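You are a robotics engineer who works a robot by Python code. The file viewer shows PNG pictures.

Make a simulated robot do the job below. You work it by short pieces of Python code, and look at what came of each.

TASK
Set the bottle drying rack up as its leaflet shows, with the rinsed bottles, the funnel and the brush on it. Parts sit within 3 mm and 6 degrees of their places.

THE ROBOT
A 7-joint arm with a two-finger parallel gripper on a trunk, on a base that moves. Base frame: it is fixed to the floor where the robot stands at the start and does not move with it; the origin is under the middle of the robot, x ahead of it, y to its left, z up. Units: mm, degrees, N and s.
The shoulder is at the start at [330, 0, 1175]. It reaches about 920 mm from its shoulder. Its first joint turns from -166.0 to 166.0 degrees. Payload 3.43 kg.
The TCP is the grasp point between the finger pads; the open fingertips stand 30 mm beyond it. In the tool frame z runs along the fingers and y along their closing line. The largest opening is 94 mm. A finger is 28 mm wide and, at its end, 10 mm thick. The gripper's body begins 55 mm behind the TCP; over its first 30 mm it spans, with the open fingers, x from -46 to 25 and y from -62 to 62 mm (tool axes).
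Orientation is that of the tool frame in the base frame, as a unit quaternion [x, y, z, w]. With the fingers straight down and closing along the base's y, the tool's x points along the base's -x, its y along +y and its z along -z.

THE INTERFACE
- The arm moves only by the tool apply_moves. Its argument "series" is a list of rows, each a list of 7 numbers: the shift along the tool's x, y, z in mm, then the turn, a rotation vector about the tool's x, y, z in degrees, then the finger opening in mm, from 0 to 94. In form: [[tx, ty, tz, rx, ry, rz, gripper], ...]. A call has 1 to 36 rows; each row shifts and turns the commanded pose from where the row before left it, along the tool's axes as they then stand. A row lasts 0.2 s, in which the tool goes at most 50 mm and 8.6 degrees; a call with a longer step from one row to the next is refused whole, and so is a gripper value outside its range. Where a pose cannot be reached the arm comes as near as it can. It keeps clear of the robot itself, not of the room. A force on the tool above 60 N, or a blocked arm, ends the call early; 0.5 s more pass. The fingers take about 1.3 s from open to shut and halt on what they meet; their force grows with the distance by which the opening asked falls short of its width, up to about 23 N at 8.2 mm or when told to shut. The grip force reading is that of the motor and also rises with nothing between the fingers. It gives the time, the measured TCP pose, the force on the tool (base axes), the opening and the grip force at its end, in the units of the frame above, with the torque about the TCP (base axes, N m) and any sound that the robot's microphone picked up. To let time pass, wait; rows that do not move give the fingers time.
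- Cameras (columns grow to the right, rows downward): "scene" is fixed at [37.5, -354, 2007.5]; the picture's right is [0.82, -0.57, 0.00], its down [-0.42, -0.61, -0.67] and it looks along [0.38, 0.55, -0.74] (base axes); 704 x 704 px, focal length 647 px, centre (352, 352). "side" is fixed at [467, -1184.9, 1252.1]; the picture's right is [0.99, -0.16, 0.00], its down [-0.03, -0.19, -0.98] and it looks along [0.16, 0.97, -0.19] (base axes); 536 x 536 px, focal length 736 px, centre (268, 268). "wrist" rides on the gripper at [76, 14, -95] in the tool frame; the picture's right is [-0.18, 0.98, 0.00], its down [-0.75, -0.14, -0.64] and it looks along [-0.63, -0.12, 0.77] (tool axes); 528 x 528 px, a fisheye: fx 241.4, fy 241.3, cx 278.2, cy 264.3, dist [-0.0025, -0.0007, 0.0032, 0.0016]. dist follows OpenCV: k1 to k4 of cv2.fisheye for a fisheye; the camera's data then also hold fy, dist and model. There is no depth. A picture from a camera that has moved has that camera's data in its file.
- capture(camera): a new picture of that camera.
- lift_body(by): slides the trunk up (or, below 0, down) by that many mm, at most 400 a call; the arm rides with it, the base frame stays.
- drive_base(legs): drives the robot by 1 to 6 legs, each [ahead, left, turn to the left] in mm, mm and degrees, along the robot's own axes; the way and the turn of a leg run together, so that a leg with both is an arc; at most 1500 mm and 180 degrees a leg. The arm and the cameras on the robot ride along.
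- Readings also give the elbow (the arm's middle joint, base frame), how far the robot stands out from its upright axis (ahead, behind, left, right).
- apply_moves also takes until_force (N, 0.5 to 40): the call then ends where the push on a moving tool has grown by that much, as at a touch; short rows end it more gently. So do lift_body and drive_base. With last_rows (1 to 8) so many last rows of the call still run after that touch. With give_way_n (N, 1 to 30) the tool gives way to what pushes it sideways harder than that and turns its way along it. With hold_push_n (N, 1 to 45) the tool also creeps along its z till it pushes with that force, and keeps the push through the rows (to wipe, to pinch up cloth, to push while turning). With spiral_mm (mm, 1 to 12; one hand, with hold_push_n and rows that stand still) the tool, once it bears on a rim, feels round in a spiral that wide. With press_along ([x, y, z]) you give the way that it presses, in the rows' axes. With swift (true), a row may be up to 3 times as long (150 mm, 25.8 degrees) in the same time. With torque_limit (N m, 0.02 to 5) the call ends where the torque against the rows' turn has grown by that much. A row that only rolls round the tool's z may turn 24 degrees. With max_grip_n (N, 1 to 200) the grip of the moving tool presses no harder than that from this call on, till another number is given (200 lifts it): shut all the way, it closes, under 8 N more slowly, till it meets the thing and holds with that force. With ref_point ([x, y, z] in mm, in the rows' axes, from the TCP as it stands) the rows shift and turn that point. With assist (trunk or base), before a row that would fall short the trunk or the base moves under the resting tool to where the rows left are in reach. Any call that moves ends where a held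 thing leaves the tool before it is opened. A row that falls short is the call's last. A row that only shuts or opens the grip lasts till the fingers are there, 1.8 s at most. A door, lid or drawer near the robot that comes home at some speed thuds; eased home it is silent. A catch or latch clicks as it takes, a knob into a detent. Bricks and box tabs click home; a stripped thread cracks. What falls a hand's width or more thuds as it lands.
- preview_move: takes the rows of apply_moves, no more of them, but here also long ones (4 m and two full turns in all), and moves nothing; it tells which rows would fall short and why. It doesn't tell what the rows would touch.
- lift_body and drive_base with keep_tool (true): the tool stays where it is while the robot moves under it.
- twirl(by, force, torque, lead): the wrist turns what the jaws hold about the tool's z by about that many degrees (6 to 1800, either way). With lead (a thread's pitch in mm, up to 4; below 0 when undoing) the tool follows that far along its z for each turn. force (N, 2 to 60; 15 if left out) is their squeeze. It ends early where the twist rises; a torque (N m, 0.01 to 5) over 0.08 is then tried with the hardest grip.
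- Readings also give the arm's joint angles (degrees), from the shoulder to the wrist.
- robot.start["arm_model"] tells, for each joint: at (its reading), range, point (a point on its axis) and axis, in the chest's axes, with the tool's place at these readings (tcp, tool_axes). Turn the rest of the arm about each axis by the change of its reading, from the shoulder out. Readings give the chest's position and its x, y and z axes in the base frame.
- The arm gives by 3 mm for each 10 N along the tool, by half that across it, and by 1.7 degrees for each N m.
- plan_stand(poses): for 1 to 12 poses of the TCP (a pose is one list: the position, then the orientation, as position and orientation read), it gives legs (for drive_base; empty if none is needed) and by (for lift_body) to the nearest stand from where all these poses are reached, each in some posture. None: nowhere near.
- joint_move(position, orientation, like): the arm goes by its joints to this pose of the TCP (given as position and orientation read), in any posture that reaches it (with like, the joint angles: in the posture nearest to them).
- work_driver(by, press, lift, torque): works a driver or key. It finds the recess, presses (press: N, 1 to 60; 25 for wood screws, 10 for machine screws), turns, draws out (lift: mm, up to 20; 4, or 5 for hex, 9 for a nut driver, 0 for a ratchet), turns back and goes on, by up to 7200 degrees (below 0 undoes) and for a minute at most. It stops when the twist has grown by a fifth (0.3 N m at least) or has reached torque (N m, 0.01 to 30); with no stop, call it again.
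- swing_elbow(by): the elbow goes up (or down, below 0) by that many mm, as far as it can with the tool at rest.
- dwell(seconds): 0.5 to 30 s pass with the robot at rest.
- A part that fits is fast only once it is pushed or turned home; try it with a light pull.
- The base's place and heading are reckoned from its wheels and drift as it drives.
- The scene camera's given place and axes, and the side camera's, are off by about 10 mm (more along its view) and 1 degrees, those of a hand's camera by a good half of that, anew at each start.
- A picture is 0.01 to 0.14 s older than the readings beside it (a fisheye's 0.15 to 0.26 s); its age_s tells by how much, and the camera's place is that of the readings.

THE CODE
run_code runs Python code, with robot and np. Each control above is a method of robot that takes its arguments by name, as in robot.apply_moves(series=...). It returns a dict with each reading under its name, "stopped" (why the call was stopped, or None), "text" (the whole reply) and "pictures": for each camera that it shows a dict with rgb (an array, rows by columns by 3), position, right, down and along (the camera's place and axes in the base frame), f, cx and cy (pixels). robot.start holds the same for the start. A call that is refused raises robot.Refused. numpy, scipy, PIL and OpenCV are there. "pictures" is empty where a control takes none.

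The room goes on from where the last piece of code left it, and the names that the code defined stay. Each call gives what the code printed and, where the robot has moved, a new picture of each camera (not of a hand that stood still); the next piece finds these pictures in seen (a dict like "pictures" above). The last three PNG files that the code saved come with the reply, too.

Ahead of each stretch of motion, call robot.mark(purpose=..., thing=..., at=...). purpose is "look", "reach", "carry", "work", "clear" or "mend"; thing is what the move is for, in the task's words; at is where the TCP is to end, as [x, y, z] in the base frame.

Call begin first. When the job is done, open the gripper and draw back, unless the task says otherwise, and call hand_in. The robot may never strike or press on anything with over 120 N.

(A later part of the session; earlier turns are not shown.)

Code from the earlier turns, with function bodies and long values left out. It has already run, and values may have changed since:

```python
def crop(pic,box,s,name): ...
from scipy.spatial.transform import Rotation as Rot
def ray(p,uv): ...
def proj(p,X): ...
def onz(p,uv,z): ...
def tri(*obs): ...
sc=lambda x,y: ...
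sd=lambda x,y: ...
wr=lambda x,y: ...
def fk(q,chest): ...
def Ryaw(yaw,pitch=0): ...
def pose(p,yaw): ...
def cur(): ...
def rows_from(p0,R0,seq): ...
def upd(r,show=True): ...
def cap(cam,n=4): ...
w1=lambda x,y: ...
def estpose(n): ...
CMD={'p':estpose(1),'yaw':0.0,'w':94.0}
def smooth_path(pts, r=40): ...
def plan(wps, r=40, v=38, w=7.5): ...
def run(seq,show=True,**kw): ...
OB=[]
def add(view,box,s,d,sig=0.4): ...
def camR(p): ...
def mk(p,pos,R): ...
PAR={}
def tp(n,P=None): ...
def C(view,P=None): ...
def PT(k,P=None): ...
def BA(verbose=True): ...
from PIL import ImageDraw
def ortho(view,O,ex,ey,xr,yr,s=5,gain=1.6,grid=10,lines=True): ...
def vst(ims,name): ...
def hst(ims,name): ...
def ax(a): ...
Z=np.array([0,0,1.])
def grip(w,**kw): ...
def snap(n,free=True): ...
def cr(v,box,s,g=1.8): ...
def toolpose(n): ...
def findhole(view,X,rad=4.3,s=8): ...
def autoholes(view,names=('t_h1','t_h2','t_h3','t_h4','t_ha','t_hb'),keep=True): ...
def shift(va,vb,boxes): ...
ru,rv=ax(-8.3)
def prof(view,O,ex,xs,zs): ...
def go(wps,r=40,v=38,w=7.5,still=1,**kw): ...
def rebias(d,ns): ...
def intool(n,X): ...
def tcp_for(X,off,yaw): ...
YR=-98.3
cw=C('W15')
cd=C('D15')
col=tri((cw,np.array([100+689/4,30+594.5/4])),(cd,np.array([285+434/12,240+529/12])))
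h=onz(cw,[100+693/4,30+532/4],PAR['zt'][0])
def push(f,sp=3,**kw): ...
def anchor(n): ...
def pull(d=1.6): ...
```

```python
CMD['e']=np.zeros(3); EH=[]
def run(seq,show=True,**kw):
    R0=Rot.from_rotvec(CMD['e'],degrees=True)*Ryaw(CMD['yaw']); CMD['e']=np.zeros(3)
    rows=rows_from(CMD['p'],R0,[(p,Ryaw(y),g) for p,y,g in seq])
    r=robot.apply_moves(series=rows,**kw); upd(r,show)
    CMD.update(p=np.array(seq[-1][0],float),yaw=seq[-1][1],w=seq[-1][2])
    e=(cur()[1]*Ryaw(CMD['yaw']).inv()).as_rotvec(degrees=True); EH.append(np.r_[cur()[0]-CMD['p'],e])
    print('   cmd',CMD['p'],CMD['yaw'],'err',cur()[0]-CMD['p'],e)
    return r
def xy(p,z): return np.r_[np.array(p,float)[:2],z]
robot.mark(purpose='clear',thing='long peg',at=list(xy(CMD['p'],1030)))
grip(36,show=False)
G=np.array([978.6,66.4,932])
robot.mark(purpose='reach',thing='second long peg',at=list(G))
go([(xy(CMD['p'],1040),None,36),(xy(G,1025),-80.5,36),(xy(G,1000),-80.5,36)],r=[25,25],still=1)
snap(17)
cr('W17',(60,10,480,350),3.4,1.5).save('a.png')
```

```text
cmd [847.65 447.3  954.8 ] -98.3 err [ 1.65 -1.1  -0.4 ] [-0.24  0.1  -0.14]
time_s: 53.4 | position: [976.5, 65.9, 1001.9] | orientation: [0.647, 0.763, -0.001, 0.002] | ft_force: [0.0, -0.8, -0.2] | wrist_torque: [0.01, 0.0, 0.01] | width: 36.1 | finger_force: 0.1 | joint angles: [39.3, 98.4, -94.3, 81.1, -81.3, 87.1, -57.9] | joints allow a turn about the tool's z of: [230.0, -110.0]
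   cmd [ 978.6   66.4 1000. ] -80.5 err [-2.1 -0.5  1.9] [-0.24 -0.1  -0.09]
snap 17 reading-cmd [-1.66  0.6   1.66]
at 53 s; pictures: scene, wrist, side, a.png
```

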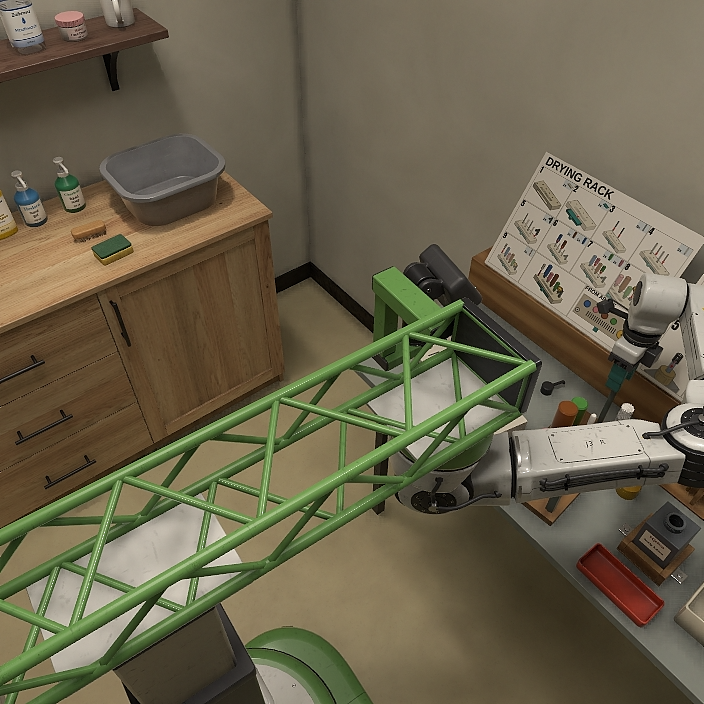

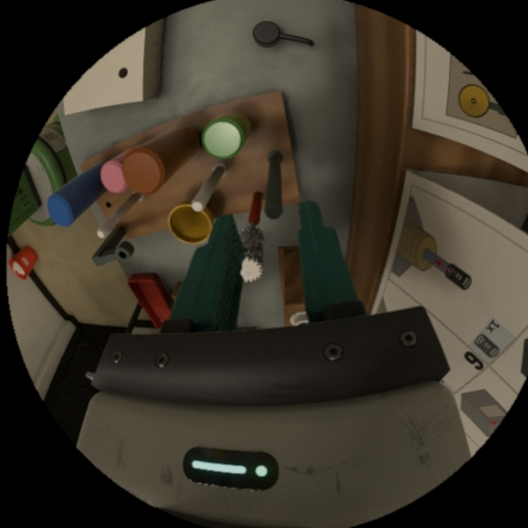

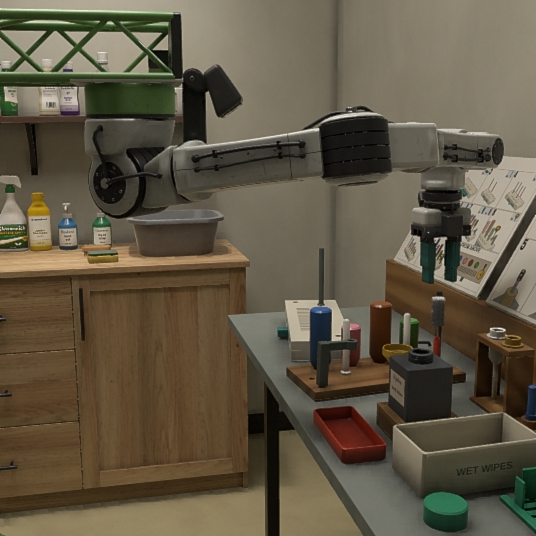

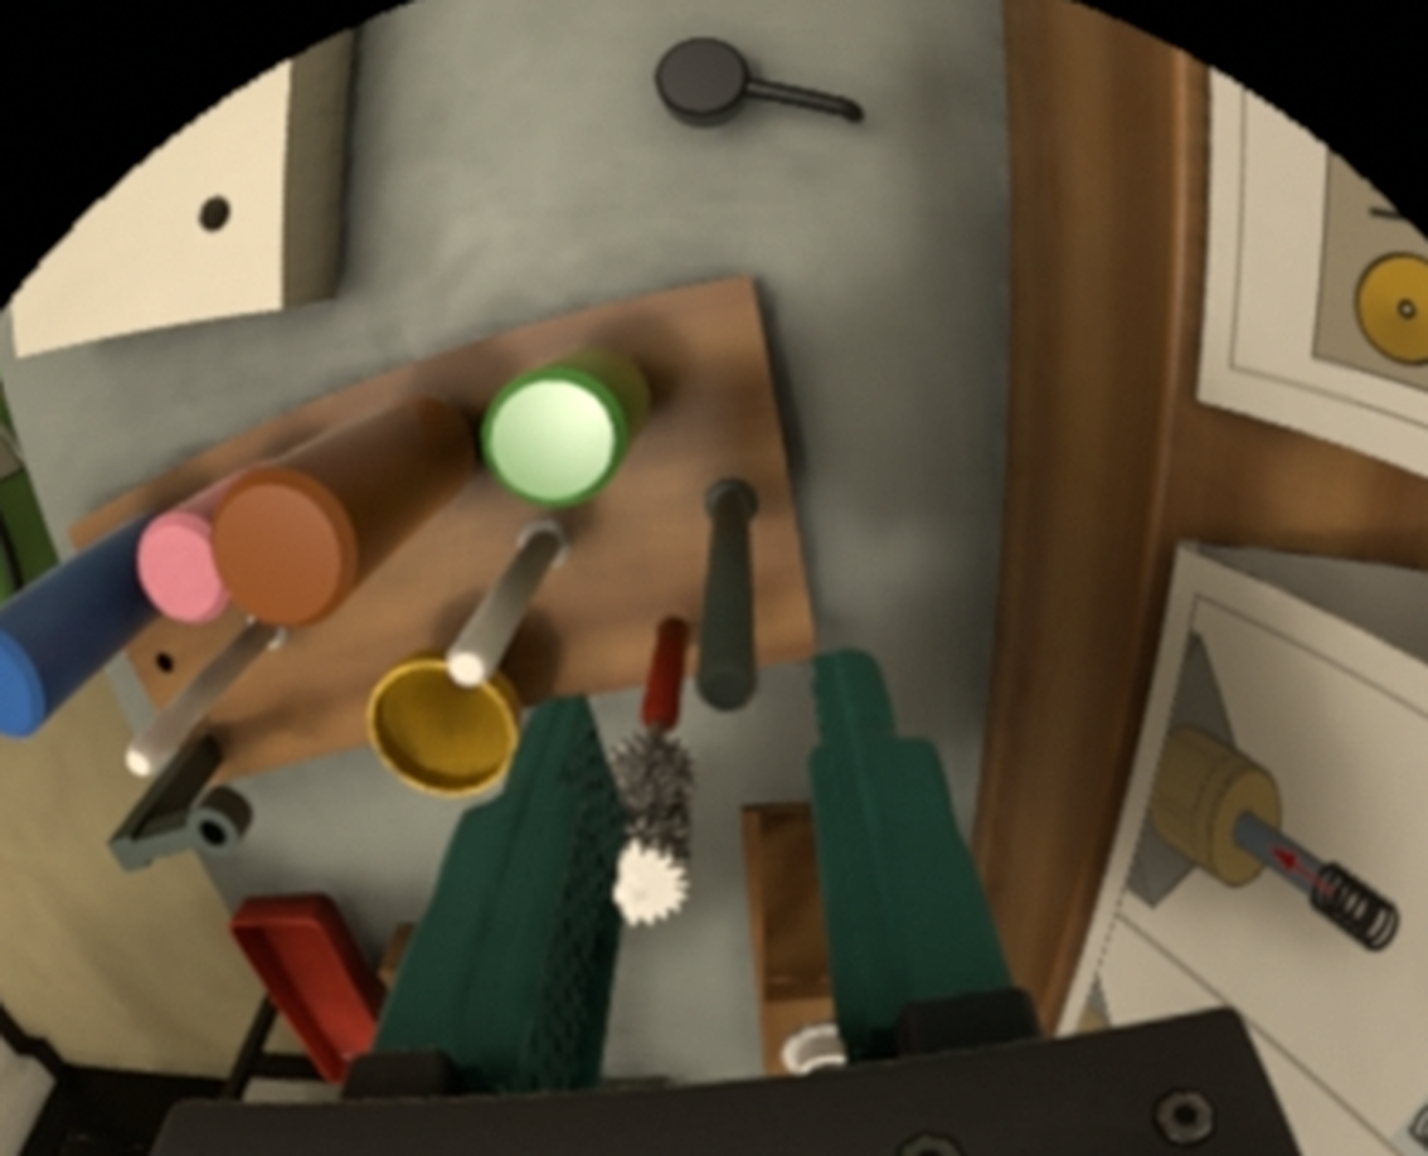

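```python
add('W17',(60,10),3.4,dict(t_fr=(17,358,.6),t_br=(281,309),t_ha=(214,213),b_fl=(752,276),b_nl=(69,526,.6),L2top=(725,686),L2bot=(731,501,.5),S2top=(467,667),S2bot=(541,543,.5),S1top=(139,760),green=(552,436),brown=(277,550),brushtop=(651,883,.7),funnel=(443,726,.5),ring=(212,832)))
add('S0',(400,300),4,dict(L2bot=(793,502,.6)))
cr('S15',(490,375,650,530),8,1.3).save('a.png')
BA(False)
for k in 'L2top L2bot S1top S1bot S2top S2bot ring funnel brushtop blue pink brown green t_h1 t_h2 t_h3 t_h4 t_ha t_hb'.split(): print(k,PT(k))
print(PAR['W'],tp(17)[0]-CMD['p'],intool(17,PT('L2top')),intool(17,PT('L2bot')))
```

```text
rms px 0.32940046090987884
  big W0 g_fr [-1.3   0.21]
  big D0 brushtop [1.3  0.74]
  big W6 t_bl [-1.93  0.83]
  big D0 blue [-1.81 -0.47]
L2top [979.12  66.96 952.85]
L2bot [978.78  66.69 820.87]
S1top [797.41  35.85 916.73]
S1bot [797.23  34.91 821.51]
S2top [915.41  55.78 917.35]
S2bot [914.22  55.88 824.63]
ring [793.11 -10.66 894.17]
funnel [882.91  10.43 867.22]
brushtop [959.94  16.75 952.22]
blue [759.66  75.37 929.05]
pink [820.21  84.94 889.99]
brown [879.05  95.24 928.76]
green [937.4  105.36 891.3 ]
t_h1 [848.36 447.43 842.89]
t_h2 [839.63 388.04 842.89]
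t_h3 [830.86 328.74 842.89]
t_h4 [822.08 269.34 842.89]
t_ha [823.68 191.21 842.89]
t_hb [795.16 485.63 842.89]
[-3.13  4.16  5.37  0.23 -0.66 -0.43] [-1.31 -0.59  1.32] [ 1.11  1.97 48.47] [  1.6    1.55 180.44]
at 53 s; pictures: a.png
```

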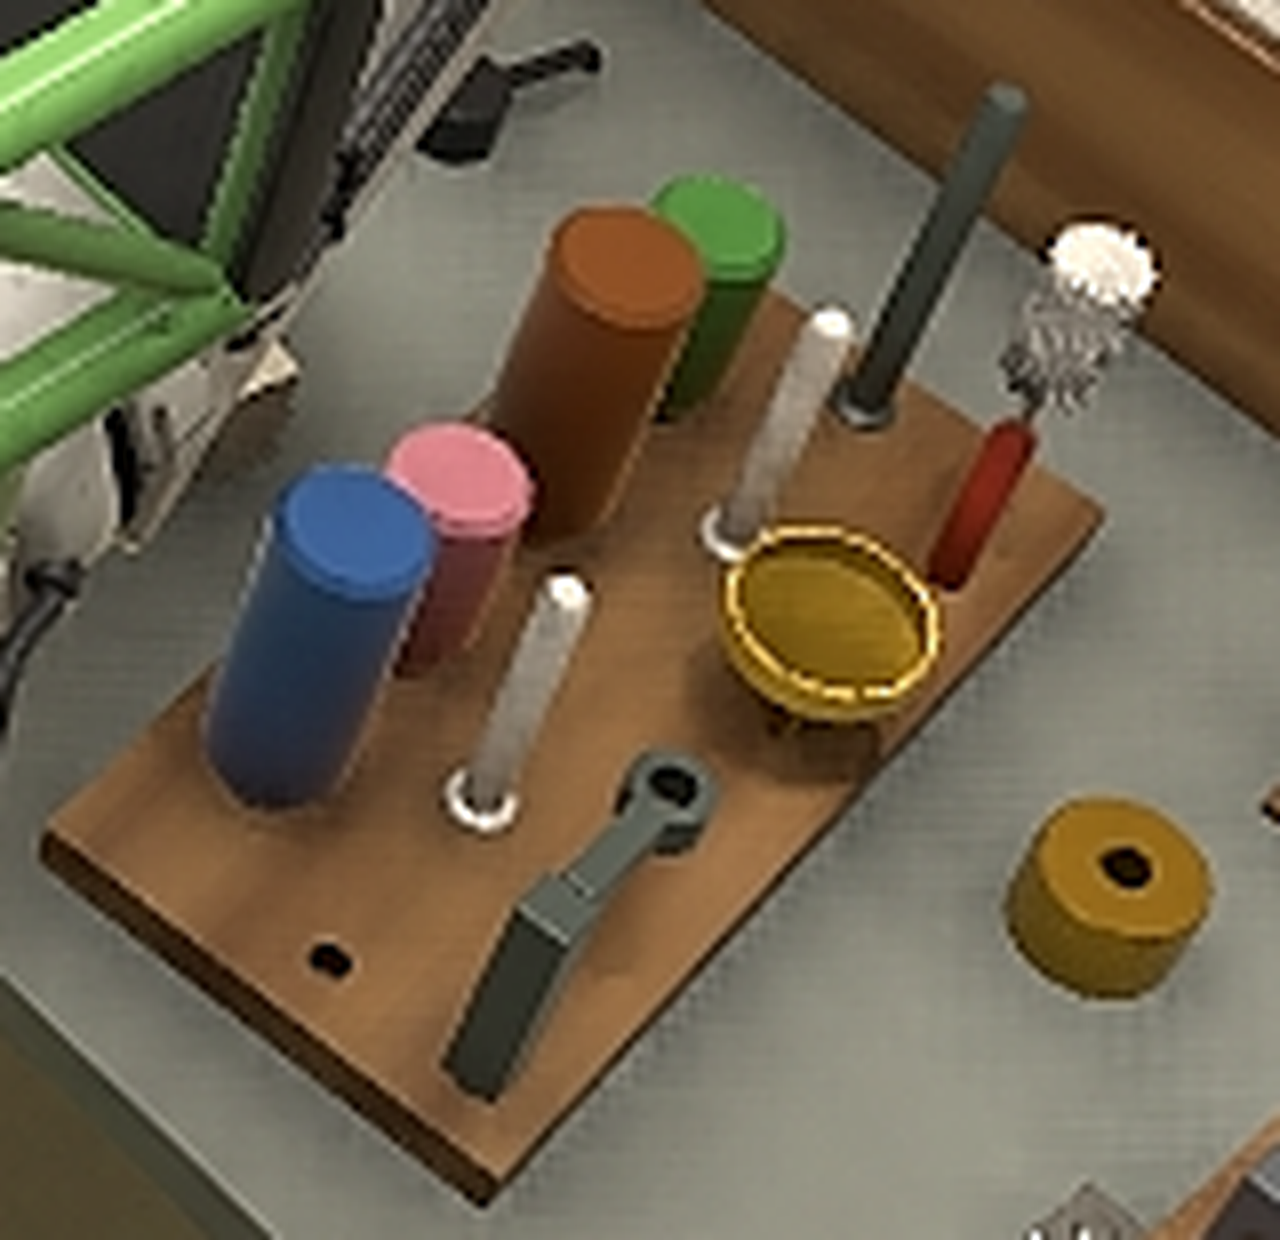

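```python
add('S15',(490,375),8,dict(blue=(356,527),pink=(460,474),b_nl=(44,831,.6)))
CMD['p']=CMD['p']+[-1.3,-0.4,1.0]; CMD['e']=np.array([-0.2,0,-0.1])
G=np.array([979.0,66.8,932])
go([(G,-80.5,36)],v=28,still=0,show=False)
grip(0); snap(18)
robot.mark(purpose='carry',thing='second long peg',at=list(PT('t_h3')+[0,0,111]))
Hh=PT('t_h3')
go([(xy(G,1055),None,0),(xy(Hh,1040),YR,0),(xy(Hh,1002),YR,0)],r=[22,25],v=34,still=2)
snap(19)
hst([cr('W18',(220,140,320,320),5,2.2),cr('W19',(170,60,350,240),5,1.4)],'a.png')
ortho('D19',xy(Hh,0),ru,Z,(-25,25),(835,905),14,1.3,grid=5).save('b.png')
autoholes('W19',keep=False)
```

```text
cmd [979.   66.8 932. ] -80.5 err [0.4 0.2 0.4] [-0.24 -0.1  -0.09]
time_s: 55.8 | position: [979.6, 66.8, 932.8] | orientation: [0.647, 0.763, -0.002, 0.001] | ft_force: [-2.1, 0.5, 1.1] | mean force: [-0.38, -0.23, 0.09] | wrist_torque: [-0.03, 0.09, -0.04] | width: 11.1 | finger_force: 22.8 | joint angles: [38.4, 93.1, -98.6, 80.4, -85.7, 82.3, -57.8] | joints allow a turn about the tool's z of: [230.0, -110.0]
   cmd [979.   66.8 932. ] -80.5 err [0.6 0.  0.8] [-0.25  0.06 -0.09]
snap 18 reading-cmd [0.76 0.29 0.97]
time_s: 59.5 | position: [831.5, 328.2, 1000.4] | orientation: [0.756, 0.655, 0.0, 0.001] | ft_force: [-0.2, -0.1, 0.2] | mean force: [0.15, -0.17, -0.31] | wrist_torque: [0.0, -0.01, 0.01] | width: 11.0 | finger_force: 23.5 | joint angles: [10.8, 102.1, -97.1, 92.6, -78.2, 82.7, -1.4] | joints allow a turn about the tool's z of: [180.0, -170.0]
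   cmd [ 830.86  328.74 1002.  ] -98.3 err [ 0.64 -0.54 -1.6 ] [-0.09 -0.07  0.11]
snap 19 reading-cmd [ 1.16 -0.01 -1.76]
W19 t_h2 [-0.75  0.55 -0.  ] dia 10.1
W19 t_hb [-0.35  0.18  0.  ] dia 12.7
at 60 s; pictures: scene, wrist, side, a.png, b.png
```

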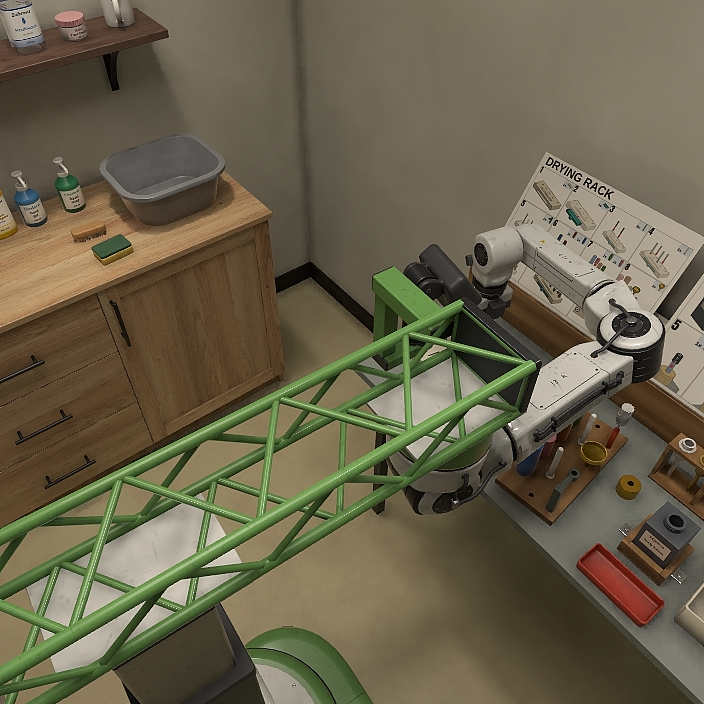

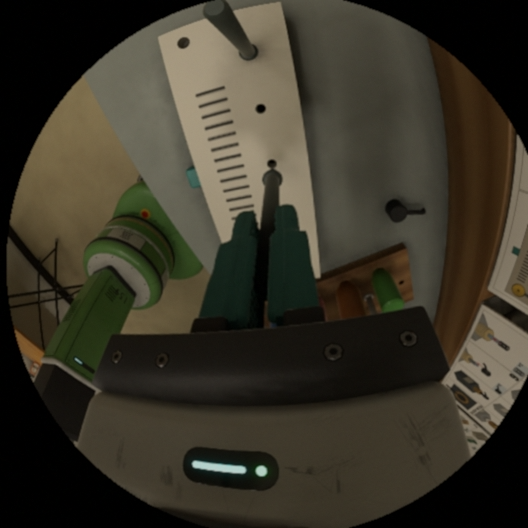

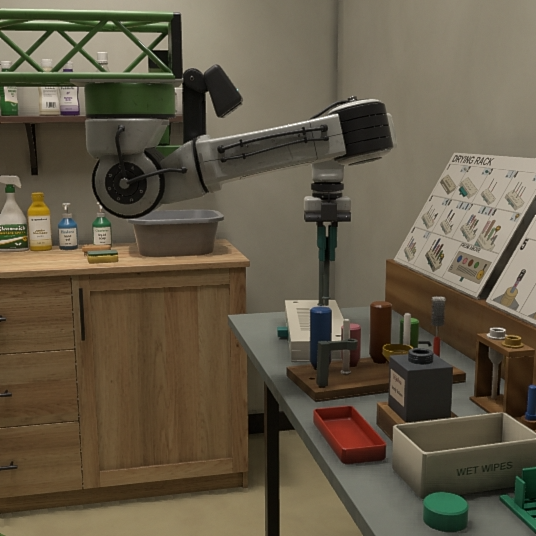

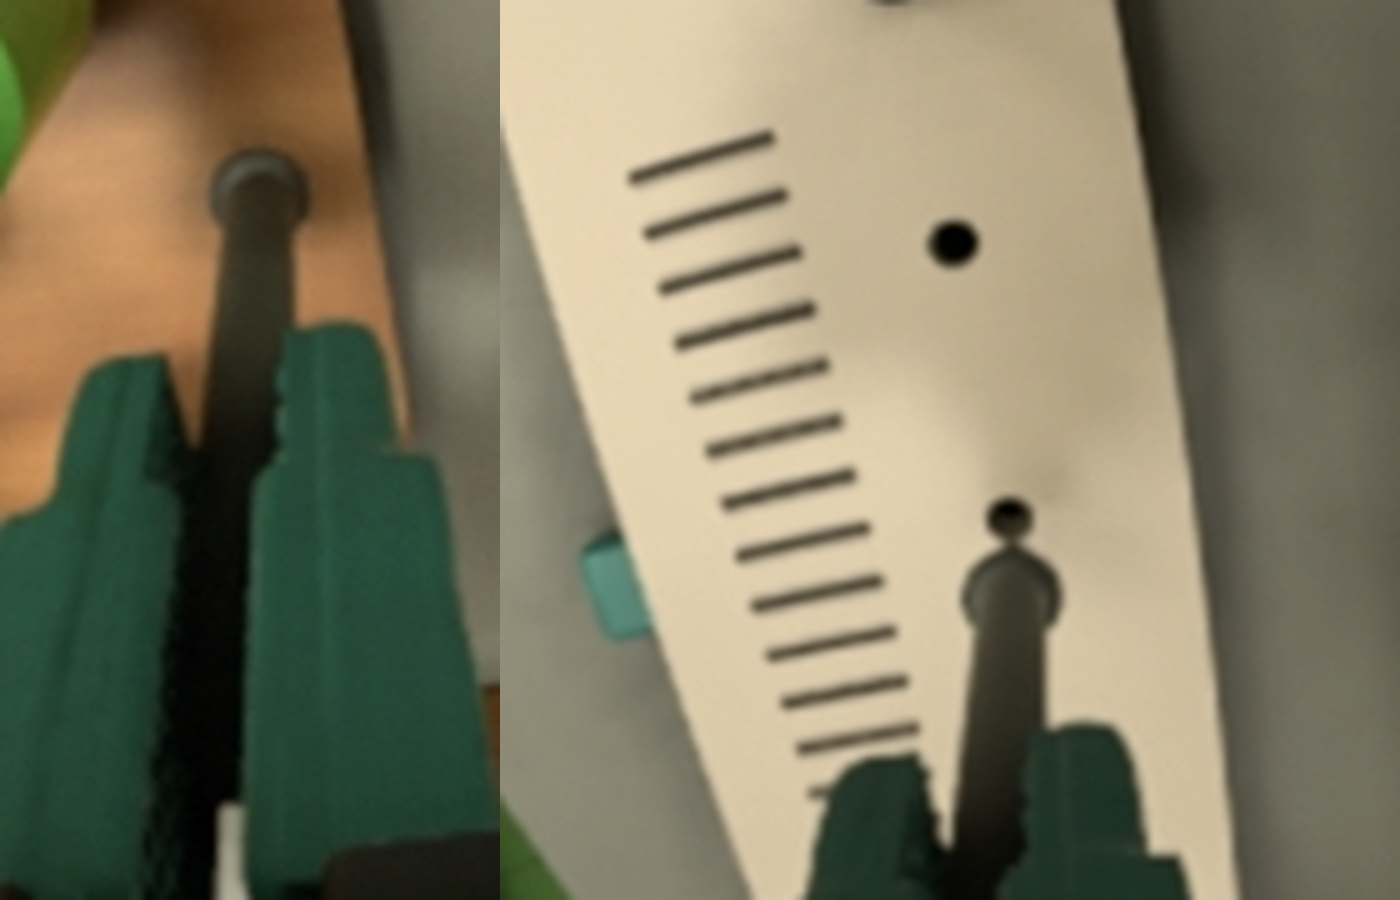

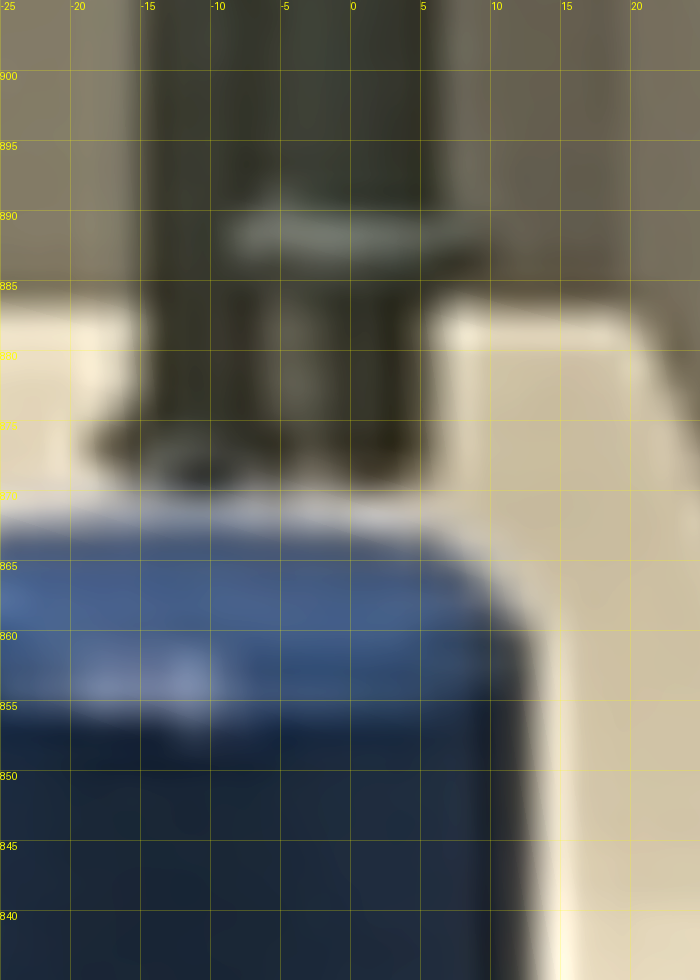

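```python
ZT=PAR['zt'][0]
def delta(n,uv_part,z_part,uv_hole,z_hole=None):
    c=C('W%d'%n); a=onz(c,uv_part,z_part); b=onz(c,uv_hole,ZT if z_hole is None else z_hole); d=b-a; d[2]=0; print('part',a,'hole',b,'d',d); return d
d=delta(19,(272.4,179.6),888.5,(272.0,163.8))
assert np.linalg.norm(d)<3
go([(CMD['p']+d+[0,0,-25],None,0)],v=20,still=0,show=False)
robot.mark(purpose='work',thing='second long peg',at=list(CMD['p']+[0,0,-19]))
r=push(25); snap(20,False); anchor(20)
if 'snap' in r['text']: pull(2.4)
cr('W20',(170,60,350,240),5,1.4).save('a.png')
```

```text
part [831.04 328.04 888.5 ] hole [830.05 329.41 842.89] d [-0.99  1.37  0.  ]
   cmd [829.87 330.11 977.  ] -98.3 err [ 1.53 -0.71  0.2 ] [-0.09 -0.07  0.11]
time_s: 71.7 | position: [829.1, 328.4, 956.1] | orientation: [0.757, 0.653, 0.001, 0.009] | ft_force: [-0.8, 0.6, 1.6] | mean force: [-0.51, -0.17, 7.17] | wrist_torque: [0.02, 0.06, -0.07] | width: 11.0 | finger_force: 23.1 | joint angles: [9.6, 99.1, -100.6, 93.1, -82.1, 79.7, 0.5] | joints allow a turn about the tool's z of: [170.0, -170.0] | the tool went since the first touch: [-1.8, 0.2, -5.9] | heard: snap | stopped in row 3: it sank and bears again, or is held from two sides; the commanded pose is now the measured one
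moved [ -0.77  -1.71 -20.9 ]
snap 20 reading-cmd [ -1.14  -0.79 -21.11]
time_s: 72.5 | position: [829.2, 328.5, 956.2] | orientation: [0.757, 0.653, -0.001, 0.008] | ft_force: [-0.3, -0.2, -5.7] | mean force: [-0.28, 0.27, -4.89] | wrist_torque: [0.05, 0.07, 0.0] | width: 11.0 | finger_force: 22.3 | joint angles: [9.6, 99.1, -100.6, 93.1, -82.1, 79.7, 0.5] | joints allow a turn about the tool's z of: [170.0, -170.0]
   cmd [828.92 328.86 958.4 ] -98.3 err [ 0.28 -0.36 -2.2 ] [-0.77 -0.51 -0.14]
at 73 s; pictures: scene, wrist, side, a.png
```

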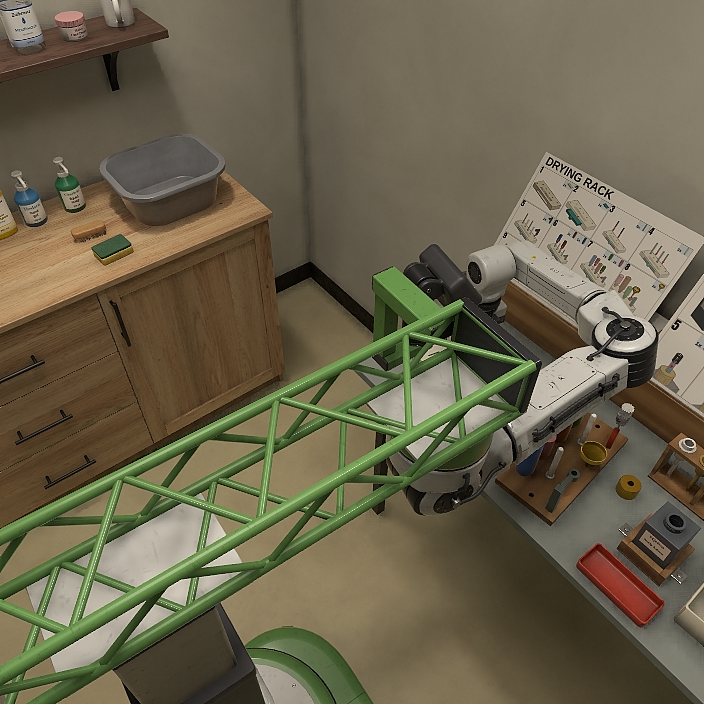

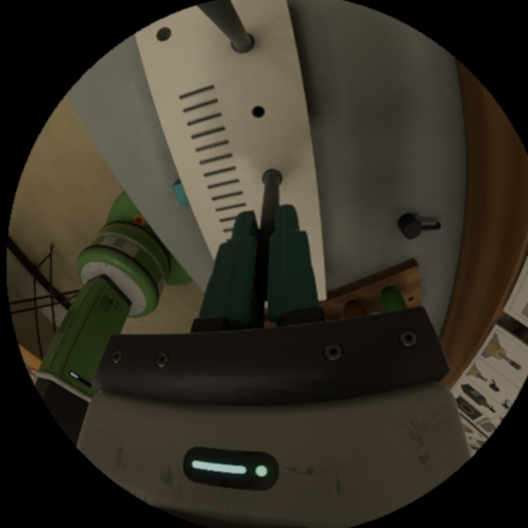

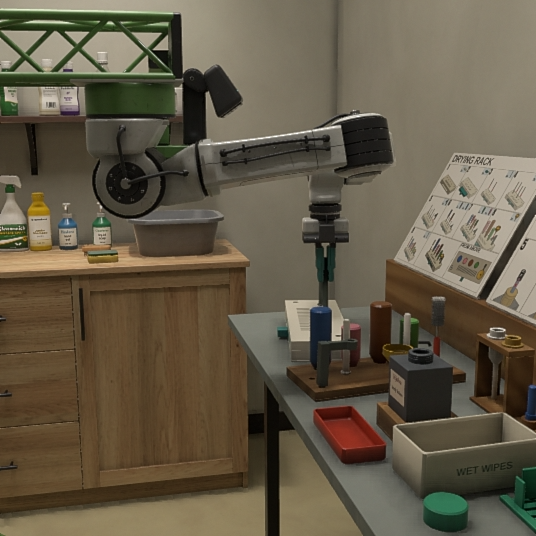

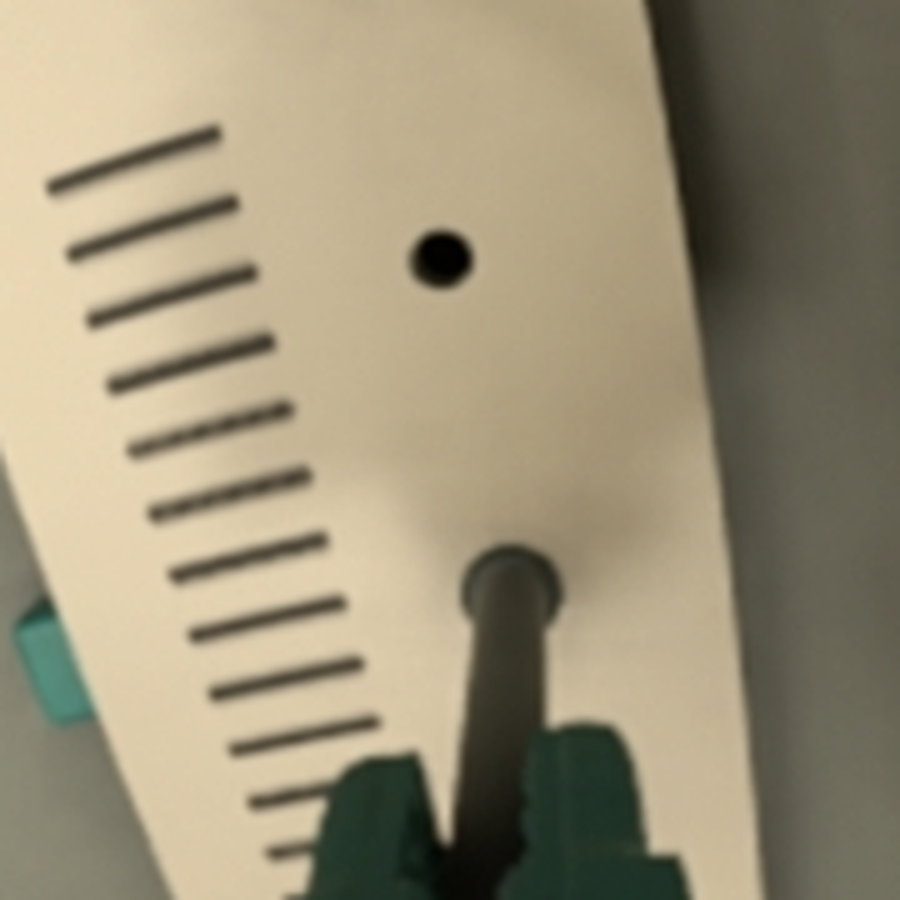

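```python
robot.mark(purpose='clear',thing='second long peg',at=list(xy(CMD['p'],1030)))
grip(36,show=False); snap(21,False)
CMD['e']=np.array([-0.8,-0.58,-0.1])
G=np.array([797.3,35.3,905])
robot.mark(purpose='reach',thing='short peg',at=list(G))
go([(xy(CMD['p'],1040),None,36),(xy(G,1005),-80.5,36),(xy(G,965),-80.5,36)],r=[25,25],still=1)
snap(22)
def overlay(n,names,box=(60,10,480,350),s=3.4,g=1.5,name='a.png'):
    im=cr('W%d'%n,box,s,g); d=ImageDraw.Draw(im); c=C('W%d'%n)
    for k in names:
        u,v=(proj(c,PT(k) if isinstance(k,str) else k)-box[:2])*s
        d.line([u-5,v,u+5,v],fill=(255,0,0)); d.line([u,v-5,u,v+5],fill=(255,0,0)); print(k,round(u),round(v),end='; ')
    im.save(name)
overlay(22,'S1top S1bot S2top S2bot ring funnel blue pink brown green b_nl'.split())
```

```text
cmd [828.92 328.86 958.4 ] -98.3 err [ 0.58 -0.26 -2.6 ] [-0.86 -0.59 -0.14]
snap 21 reading-cmd [ 0.12  0.59 -2.72]
time_s: 77.4 | position: [798.6, 33.9, 964.3] | orientation: [0.647, 0.763, 0.0, 0.0] | ft_force: [-0.2, 0.4, 0.0] | wrist_torque: [-0.01, 0.01, -0.01] | width: 36.1 | finger_force: 0.0 | joint angles: [58.5, 97.6, -96.4, 120.2, -86.7, 80.7, -38.5] | joints allow a turn about the tool's z of: [210.0, -130.0]
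   cmd [797.3  35.3 965. ] -80.5 err [ 1.3 -1.4 -0.7] [ 0.    0.   -0.09]
snap 22 reading-cmd [ 1.16  0.19 -1.1 ]
S1top 713 691; S1bot 723 541; S2top 1288 629; S2bot 1118 497; ring 705 815; funnel 1043 691; blue 468 523; pink 829 410; brown 1210 426; green 1348 397; b_nl 388 372;
at 77 s; pictures: scene, wrist, side, a.png
```

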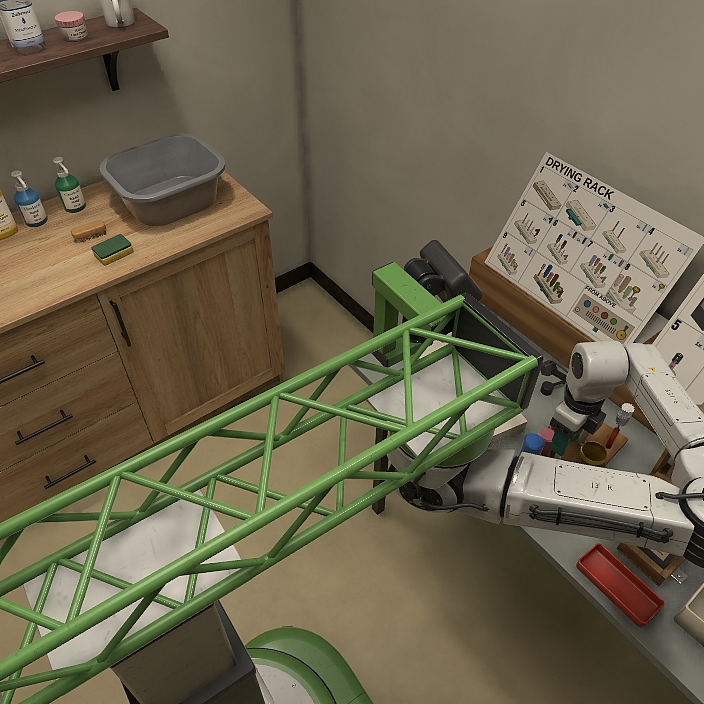

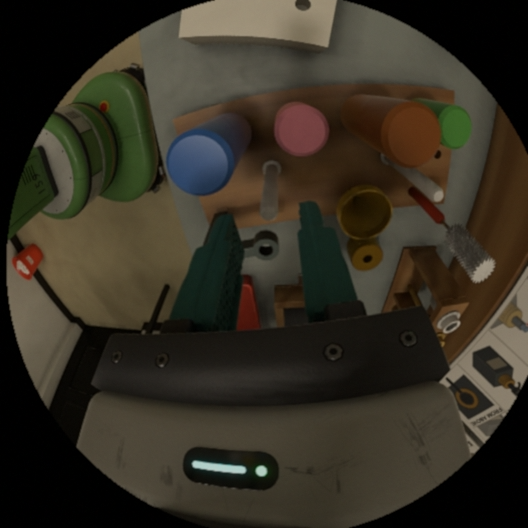

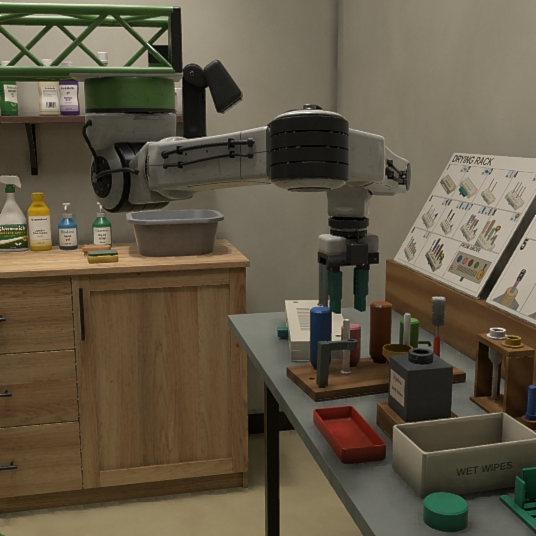

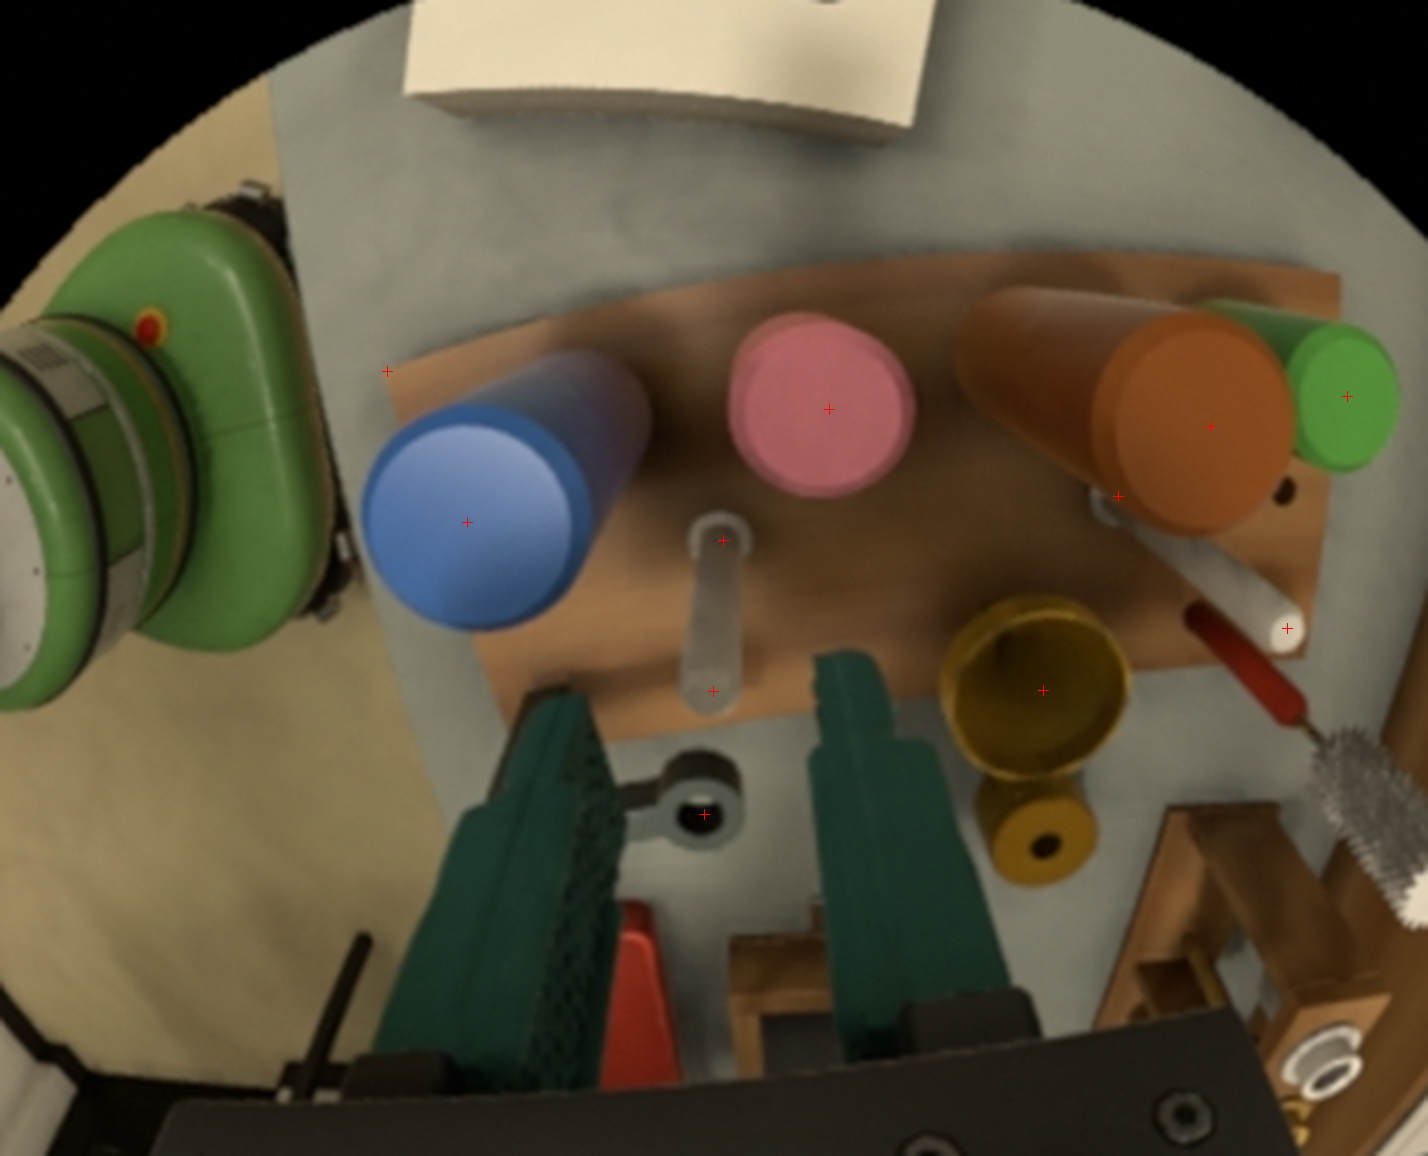

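```python
add('W22',(60,10),3.4,dict(t_fr=(404,94),t_br=(913,127),b_nl=(383,376,.6),b_fl=(1341,274,.6),b_fr=(1305,657,.6),S1top=(711,691),S1bot=(720,541),S2top=(1287,632),ring=(701,817),funnel=(1038,695,.5),blue=(468,522),pink=(823,410),brown=(1206,427),green=(1348,398)))
OB[:]=[o for o in OB if not(o[0]=='D0' and o[1] in('blue','brushtop'))]
BA(False); b=tp(22)[0]-CMD['p']; print(b,PT('S1top'),PT('S1bot'),PT('S2top'),PT('S2bot'))
CMD['p']=CMD['p']+b
G=xy((PT('S1top')+PT('S1bot'))/2,905)
go([(G,-80.5,36)],v=28,still=0,show=False)
grip(0); snap(23)
Hh=PT('t_h2')
robot.mark(purpose='carry',thing='short peg',at=list(Hh+[0,0,86]))
go([(xy(G,1060),None,0),(xy(PT('t_h4'),1102),-93,0),(xy(Hh,1102),YR,0),(xy(Hh,975),YR,0)],r=[22,80,28],v=36,still=2)
snap(24)
hst([cr('W24',(220,110,320,290),5,1.3),cr('W23',(220,110,320,290),5,1.8)],'a.png')
ortho('D24',xy(Hh,0),ru,Z,(-25,25),(835,905),14,1.3,grid=5).save('b.png')
autoholes('W24',keep=False)
```

```text
rms px 0.320807522919719
  big W0 g_fr [-1.29  0.2 ]
  big S0 brushtop [1.32 0.28]
  big W6 t_bl [-1.93  0.83]
  big W11 funnel [-1.3 -0.6]
  big W11 blue [ 0.52 -1.36]
[ 0.98 -0.09 -0.94] [797.29  35.93 916.74] [796.71  35.02 821.65] [915.33  55.62 917.49] [914.05  55.76 824.49]
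   cmd [797.    35.48 905.  ] -80.5 err [-0.2   0.72  0.1 ] [-0.07 -0.09 -0.09]
time_s: 80.3 | position: [797.2, 36.3, 904.8] | orientation: [0.647, 0.763, 0.0, 0.001] | ft_force: [0.7, 0.0, -0.1] | mean force: [-0.16, -0.2, -0.08] | wrist_torque: [0.0, 0.0, -0.01] | width: 10.9 | finger_force: 22.9 | joint angles: [57.3, 92.9, -103.1, 119.4, -94.1, 77.2, -37.1] | joints allow a turn about the tool's z of: [210.0, -130.0]
   cmd [797.    35.48 905.  ] -80.5 err [ 0.2   0.82 -0.2 ] [-0.07 -0.09 -0.09]
snap 23 reading-cmd [ 0.03  1.1  -0.75]
time_s: 84.8 | position: [838.7, 389.0, 976.2] | orientation: [0.757, 0.653, 0.001, 0.001] | ft_force: [-0.8, -0.1, -0.2] | mean force: [0.28, 0.18, -0.86] | wrist_torque: [0.0, 0.01, -0.02] | width: 10.9 | finger_force: 23.0 | joint angles: [0.8, 99.6, -101.0, 82.4, -79.0, 80.5, -1.7] | joints allow a turn about the tool's z of: [180.0, -170.0]
   cmd [839.56 388.04 975.  ] -98.3 err [-0.86  0.96  1.2 ] [-0.01 -0.16 -0.14]
snap 24 reading-cmd [-1.18  2.06  0.77]
W24 t_h2 [ 0.78 -0.31 -0.  ] dia 10.2
W24 t_hb [ 1.45 -1.39 -0.  ] dia 12.7
at 85 s; pictures: scene, wrist, side, a.png, b.png
```

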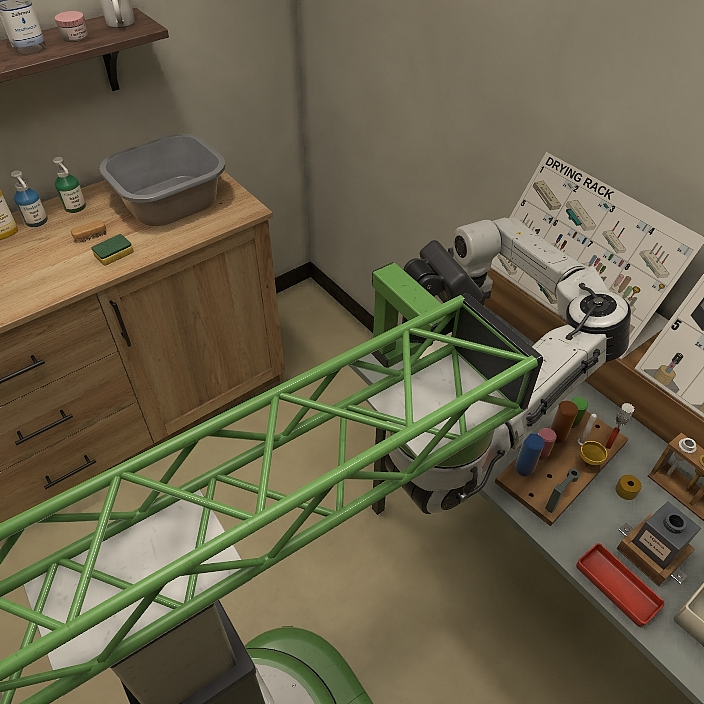

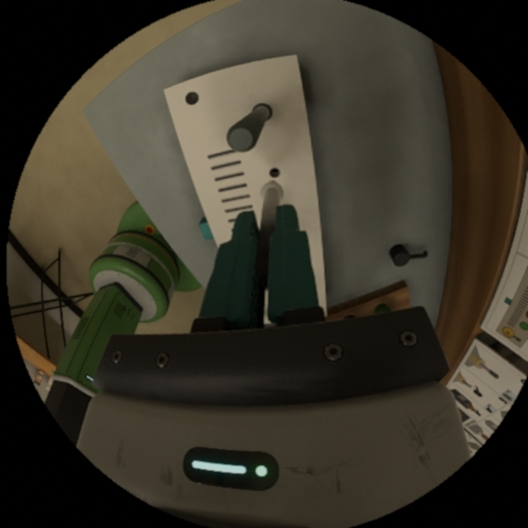

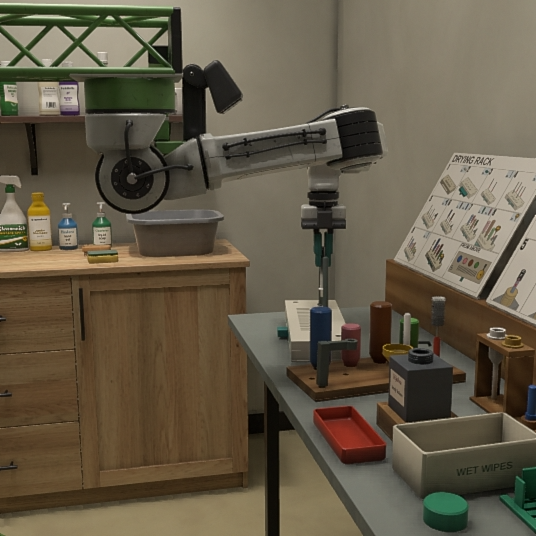

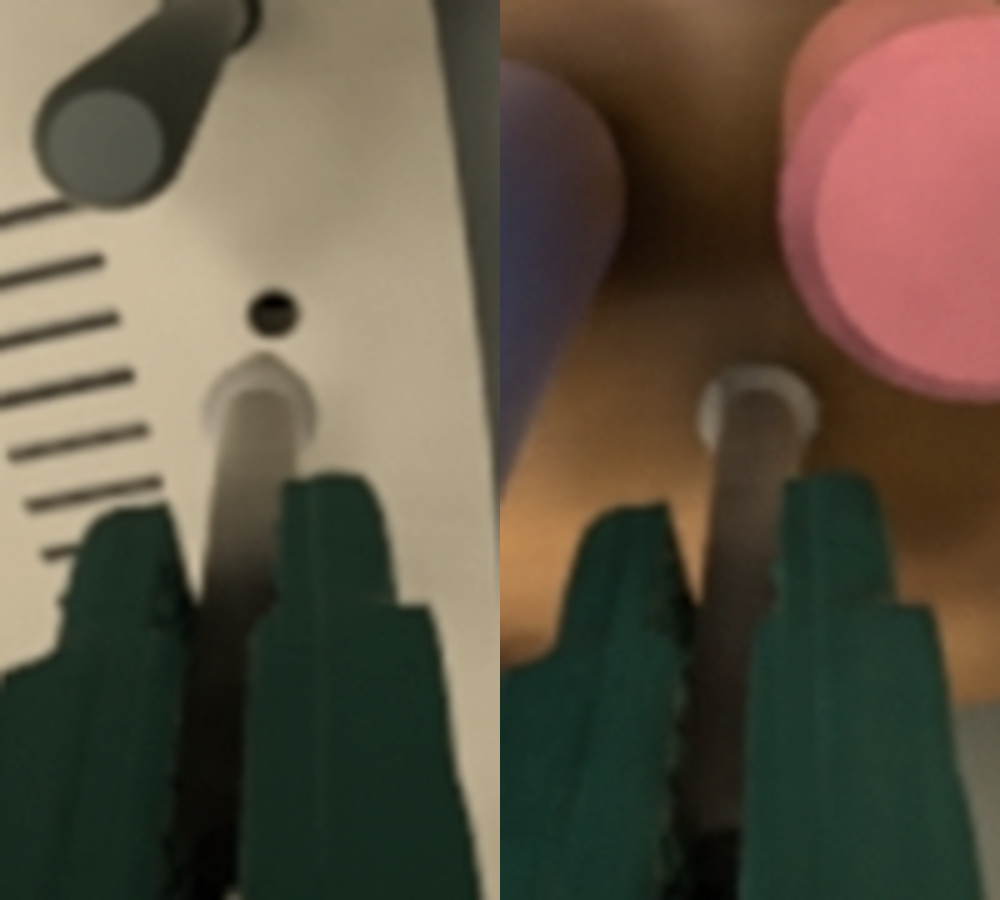

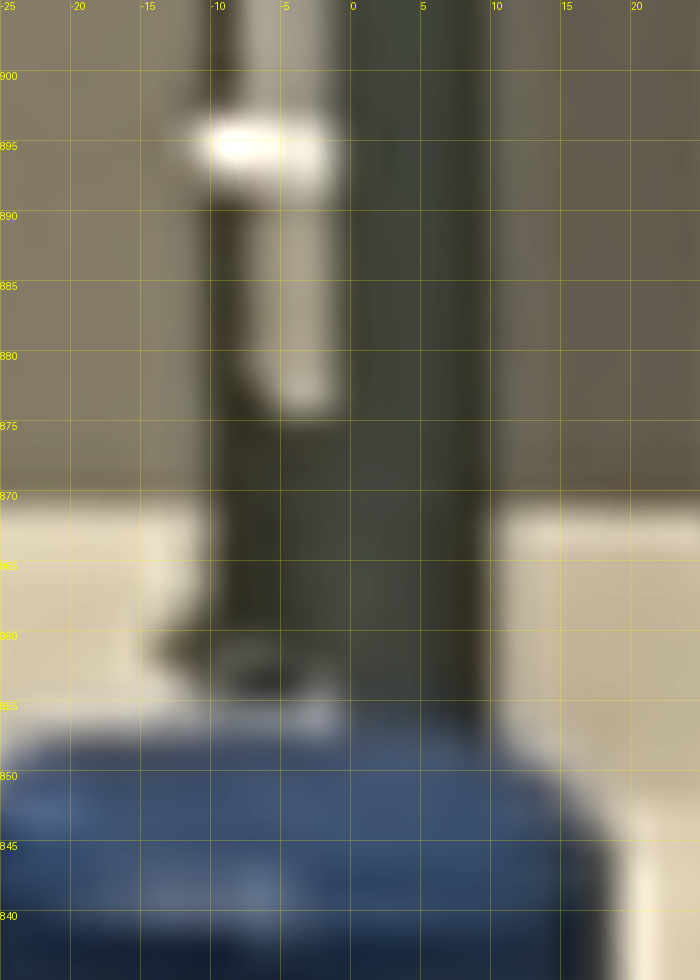

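```python
d=delta(24,(220+259.5/5,110+416/5),893,(220+273/5,110+314/5))
assert np.linalg.norm(d)<4.5
def press_home(n,gap,thing,depth=16,f=20,step=2.2):
    # gap: the stud's height over the rack now
    p0=CMD['p'].copy(); z0=cur()[0][2]
    robot.mark(purpose='work',thing=thing,at=list(p0-[0,0,gap+depth]))
    r=run([(p0-[0,0,k],CMD['yaw'],CMD['w']) for k in np.arange(step,gap+depth+10,step)],until_force=f)
    snap(n,False); z=(estpose(n)[2]+cur()[0][2])/2
    if r['stopped']: CMD['p']=xy(p0,z)
    print('sunk into the hole by',z0-z-gap); return r
go([(CMD['p']+d+[0,0,-29],None,0)],v=20,still=0,show=False)
r=press_home(25,4,'short peg')
hst([cr('W24',(220,110,320,290),5,1.3),cr('W25',(220,110,320,290),5,1.3)],'a.png')
```

```text
part [838.97 388.48 893.  ] hole [840.24 387.69 842.89] d [ 1.26 -0.79  0.  ]
   cmd [840.83 387.24 946.  ] -98.3 err [-0.03  0.66  1.6 ] [-0.01 -0.16 -0.14]
time_s: 88.7 | position: [839.7, 388.6, 925.9] | orientation: [0.758, 0.652, -0.001, 0.0] | ft_force: [-2.8, -0.9, 17.3] | wrist_torque: [-0.11, 0.21, 0.01] | width: 10.9 | finger_force: 23.3 | joint angles: [0.2, 95.4, -104.1, 81.4, -82.2, 77.0, -1.8] | joints allow a turn about the tool's z of: [190.0, -170.0] | heard: snap
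   cmd [840.83 387.24 917.4 ] -98.3 err [-1.13  1.36  8.5 ] [-0.07  0.09 -0.3 ]
snap 25 reading-cmd [-1.1   2.04  8.42]
sunk into the hole by 17.74147560342476
at 89 s; pictures: scene, wrist, side, a.png
```

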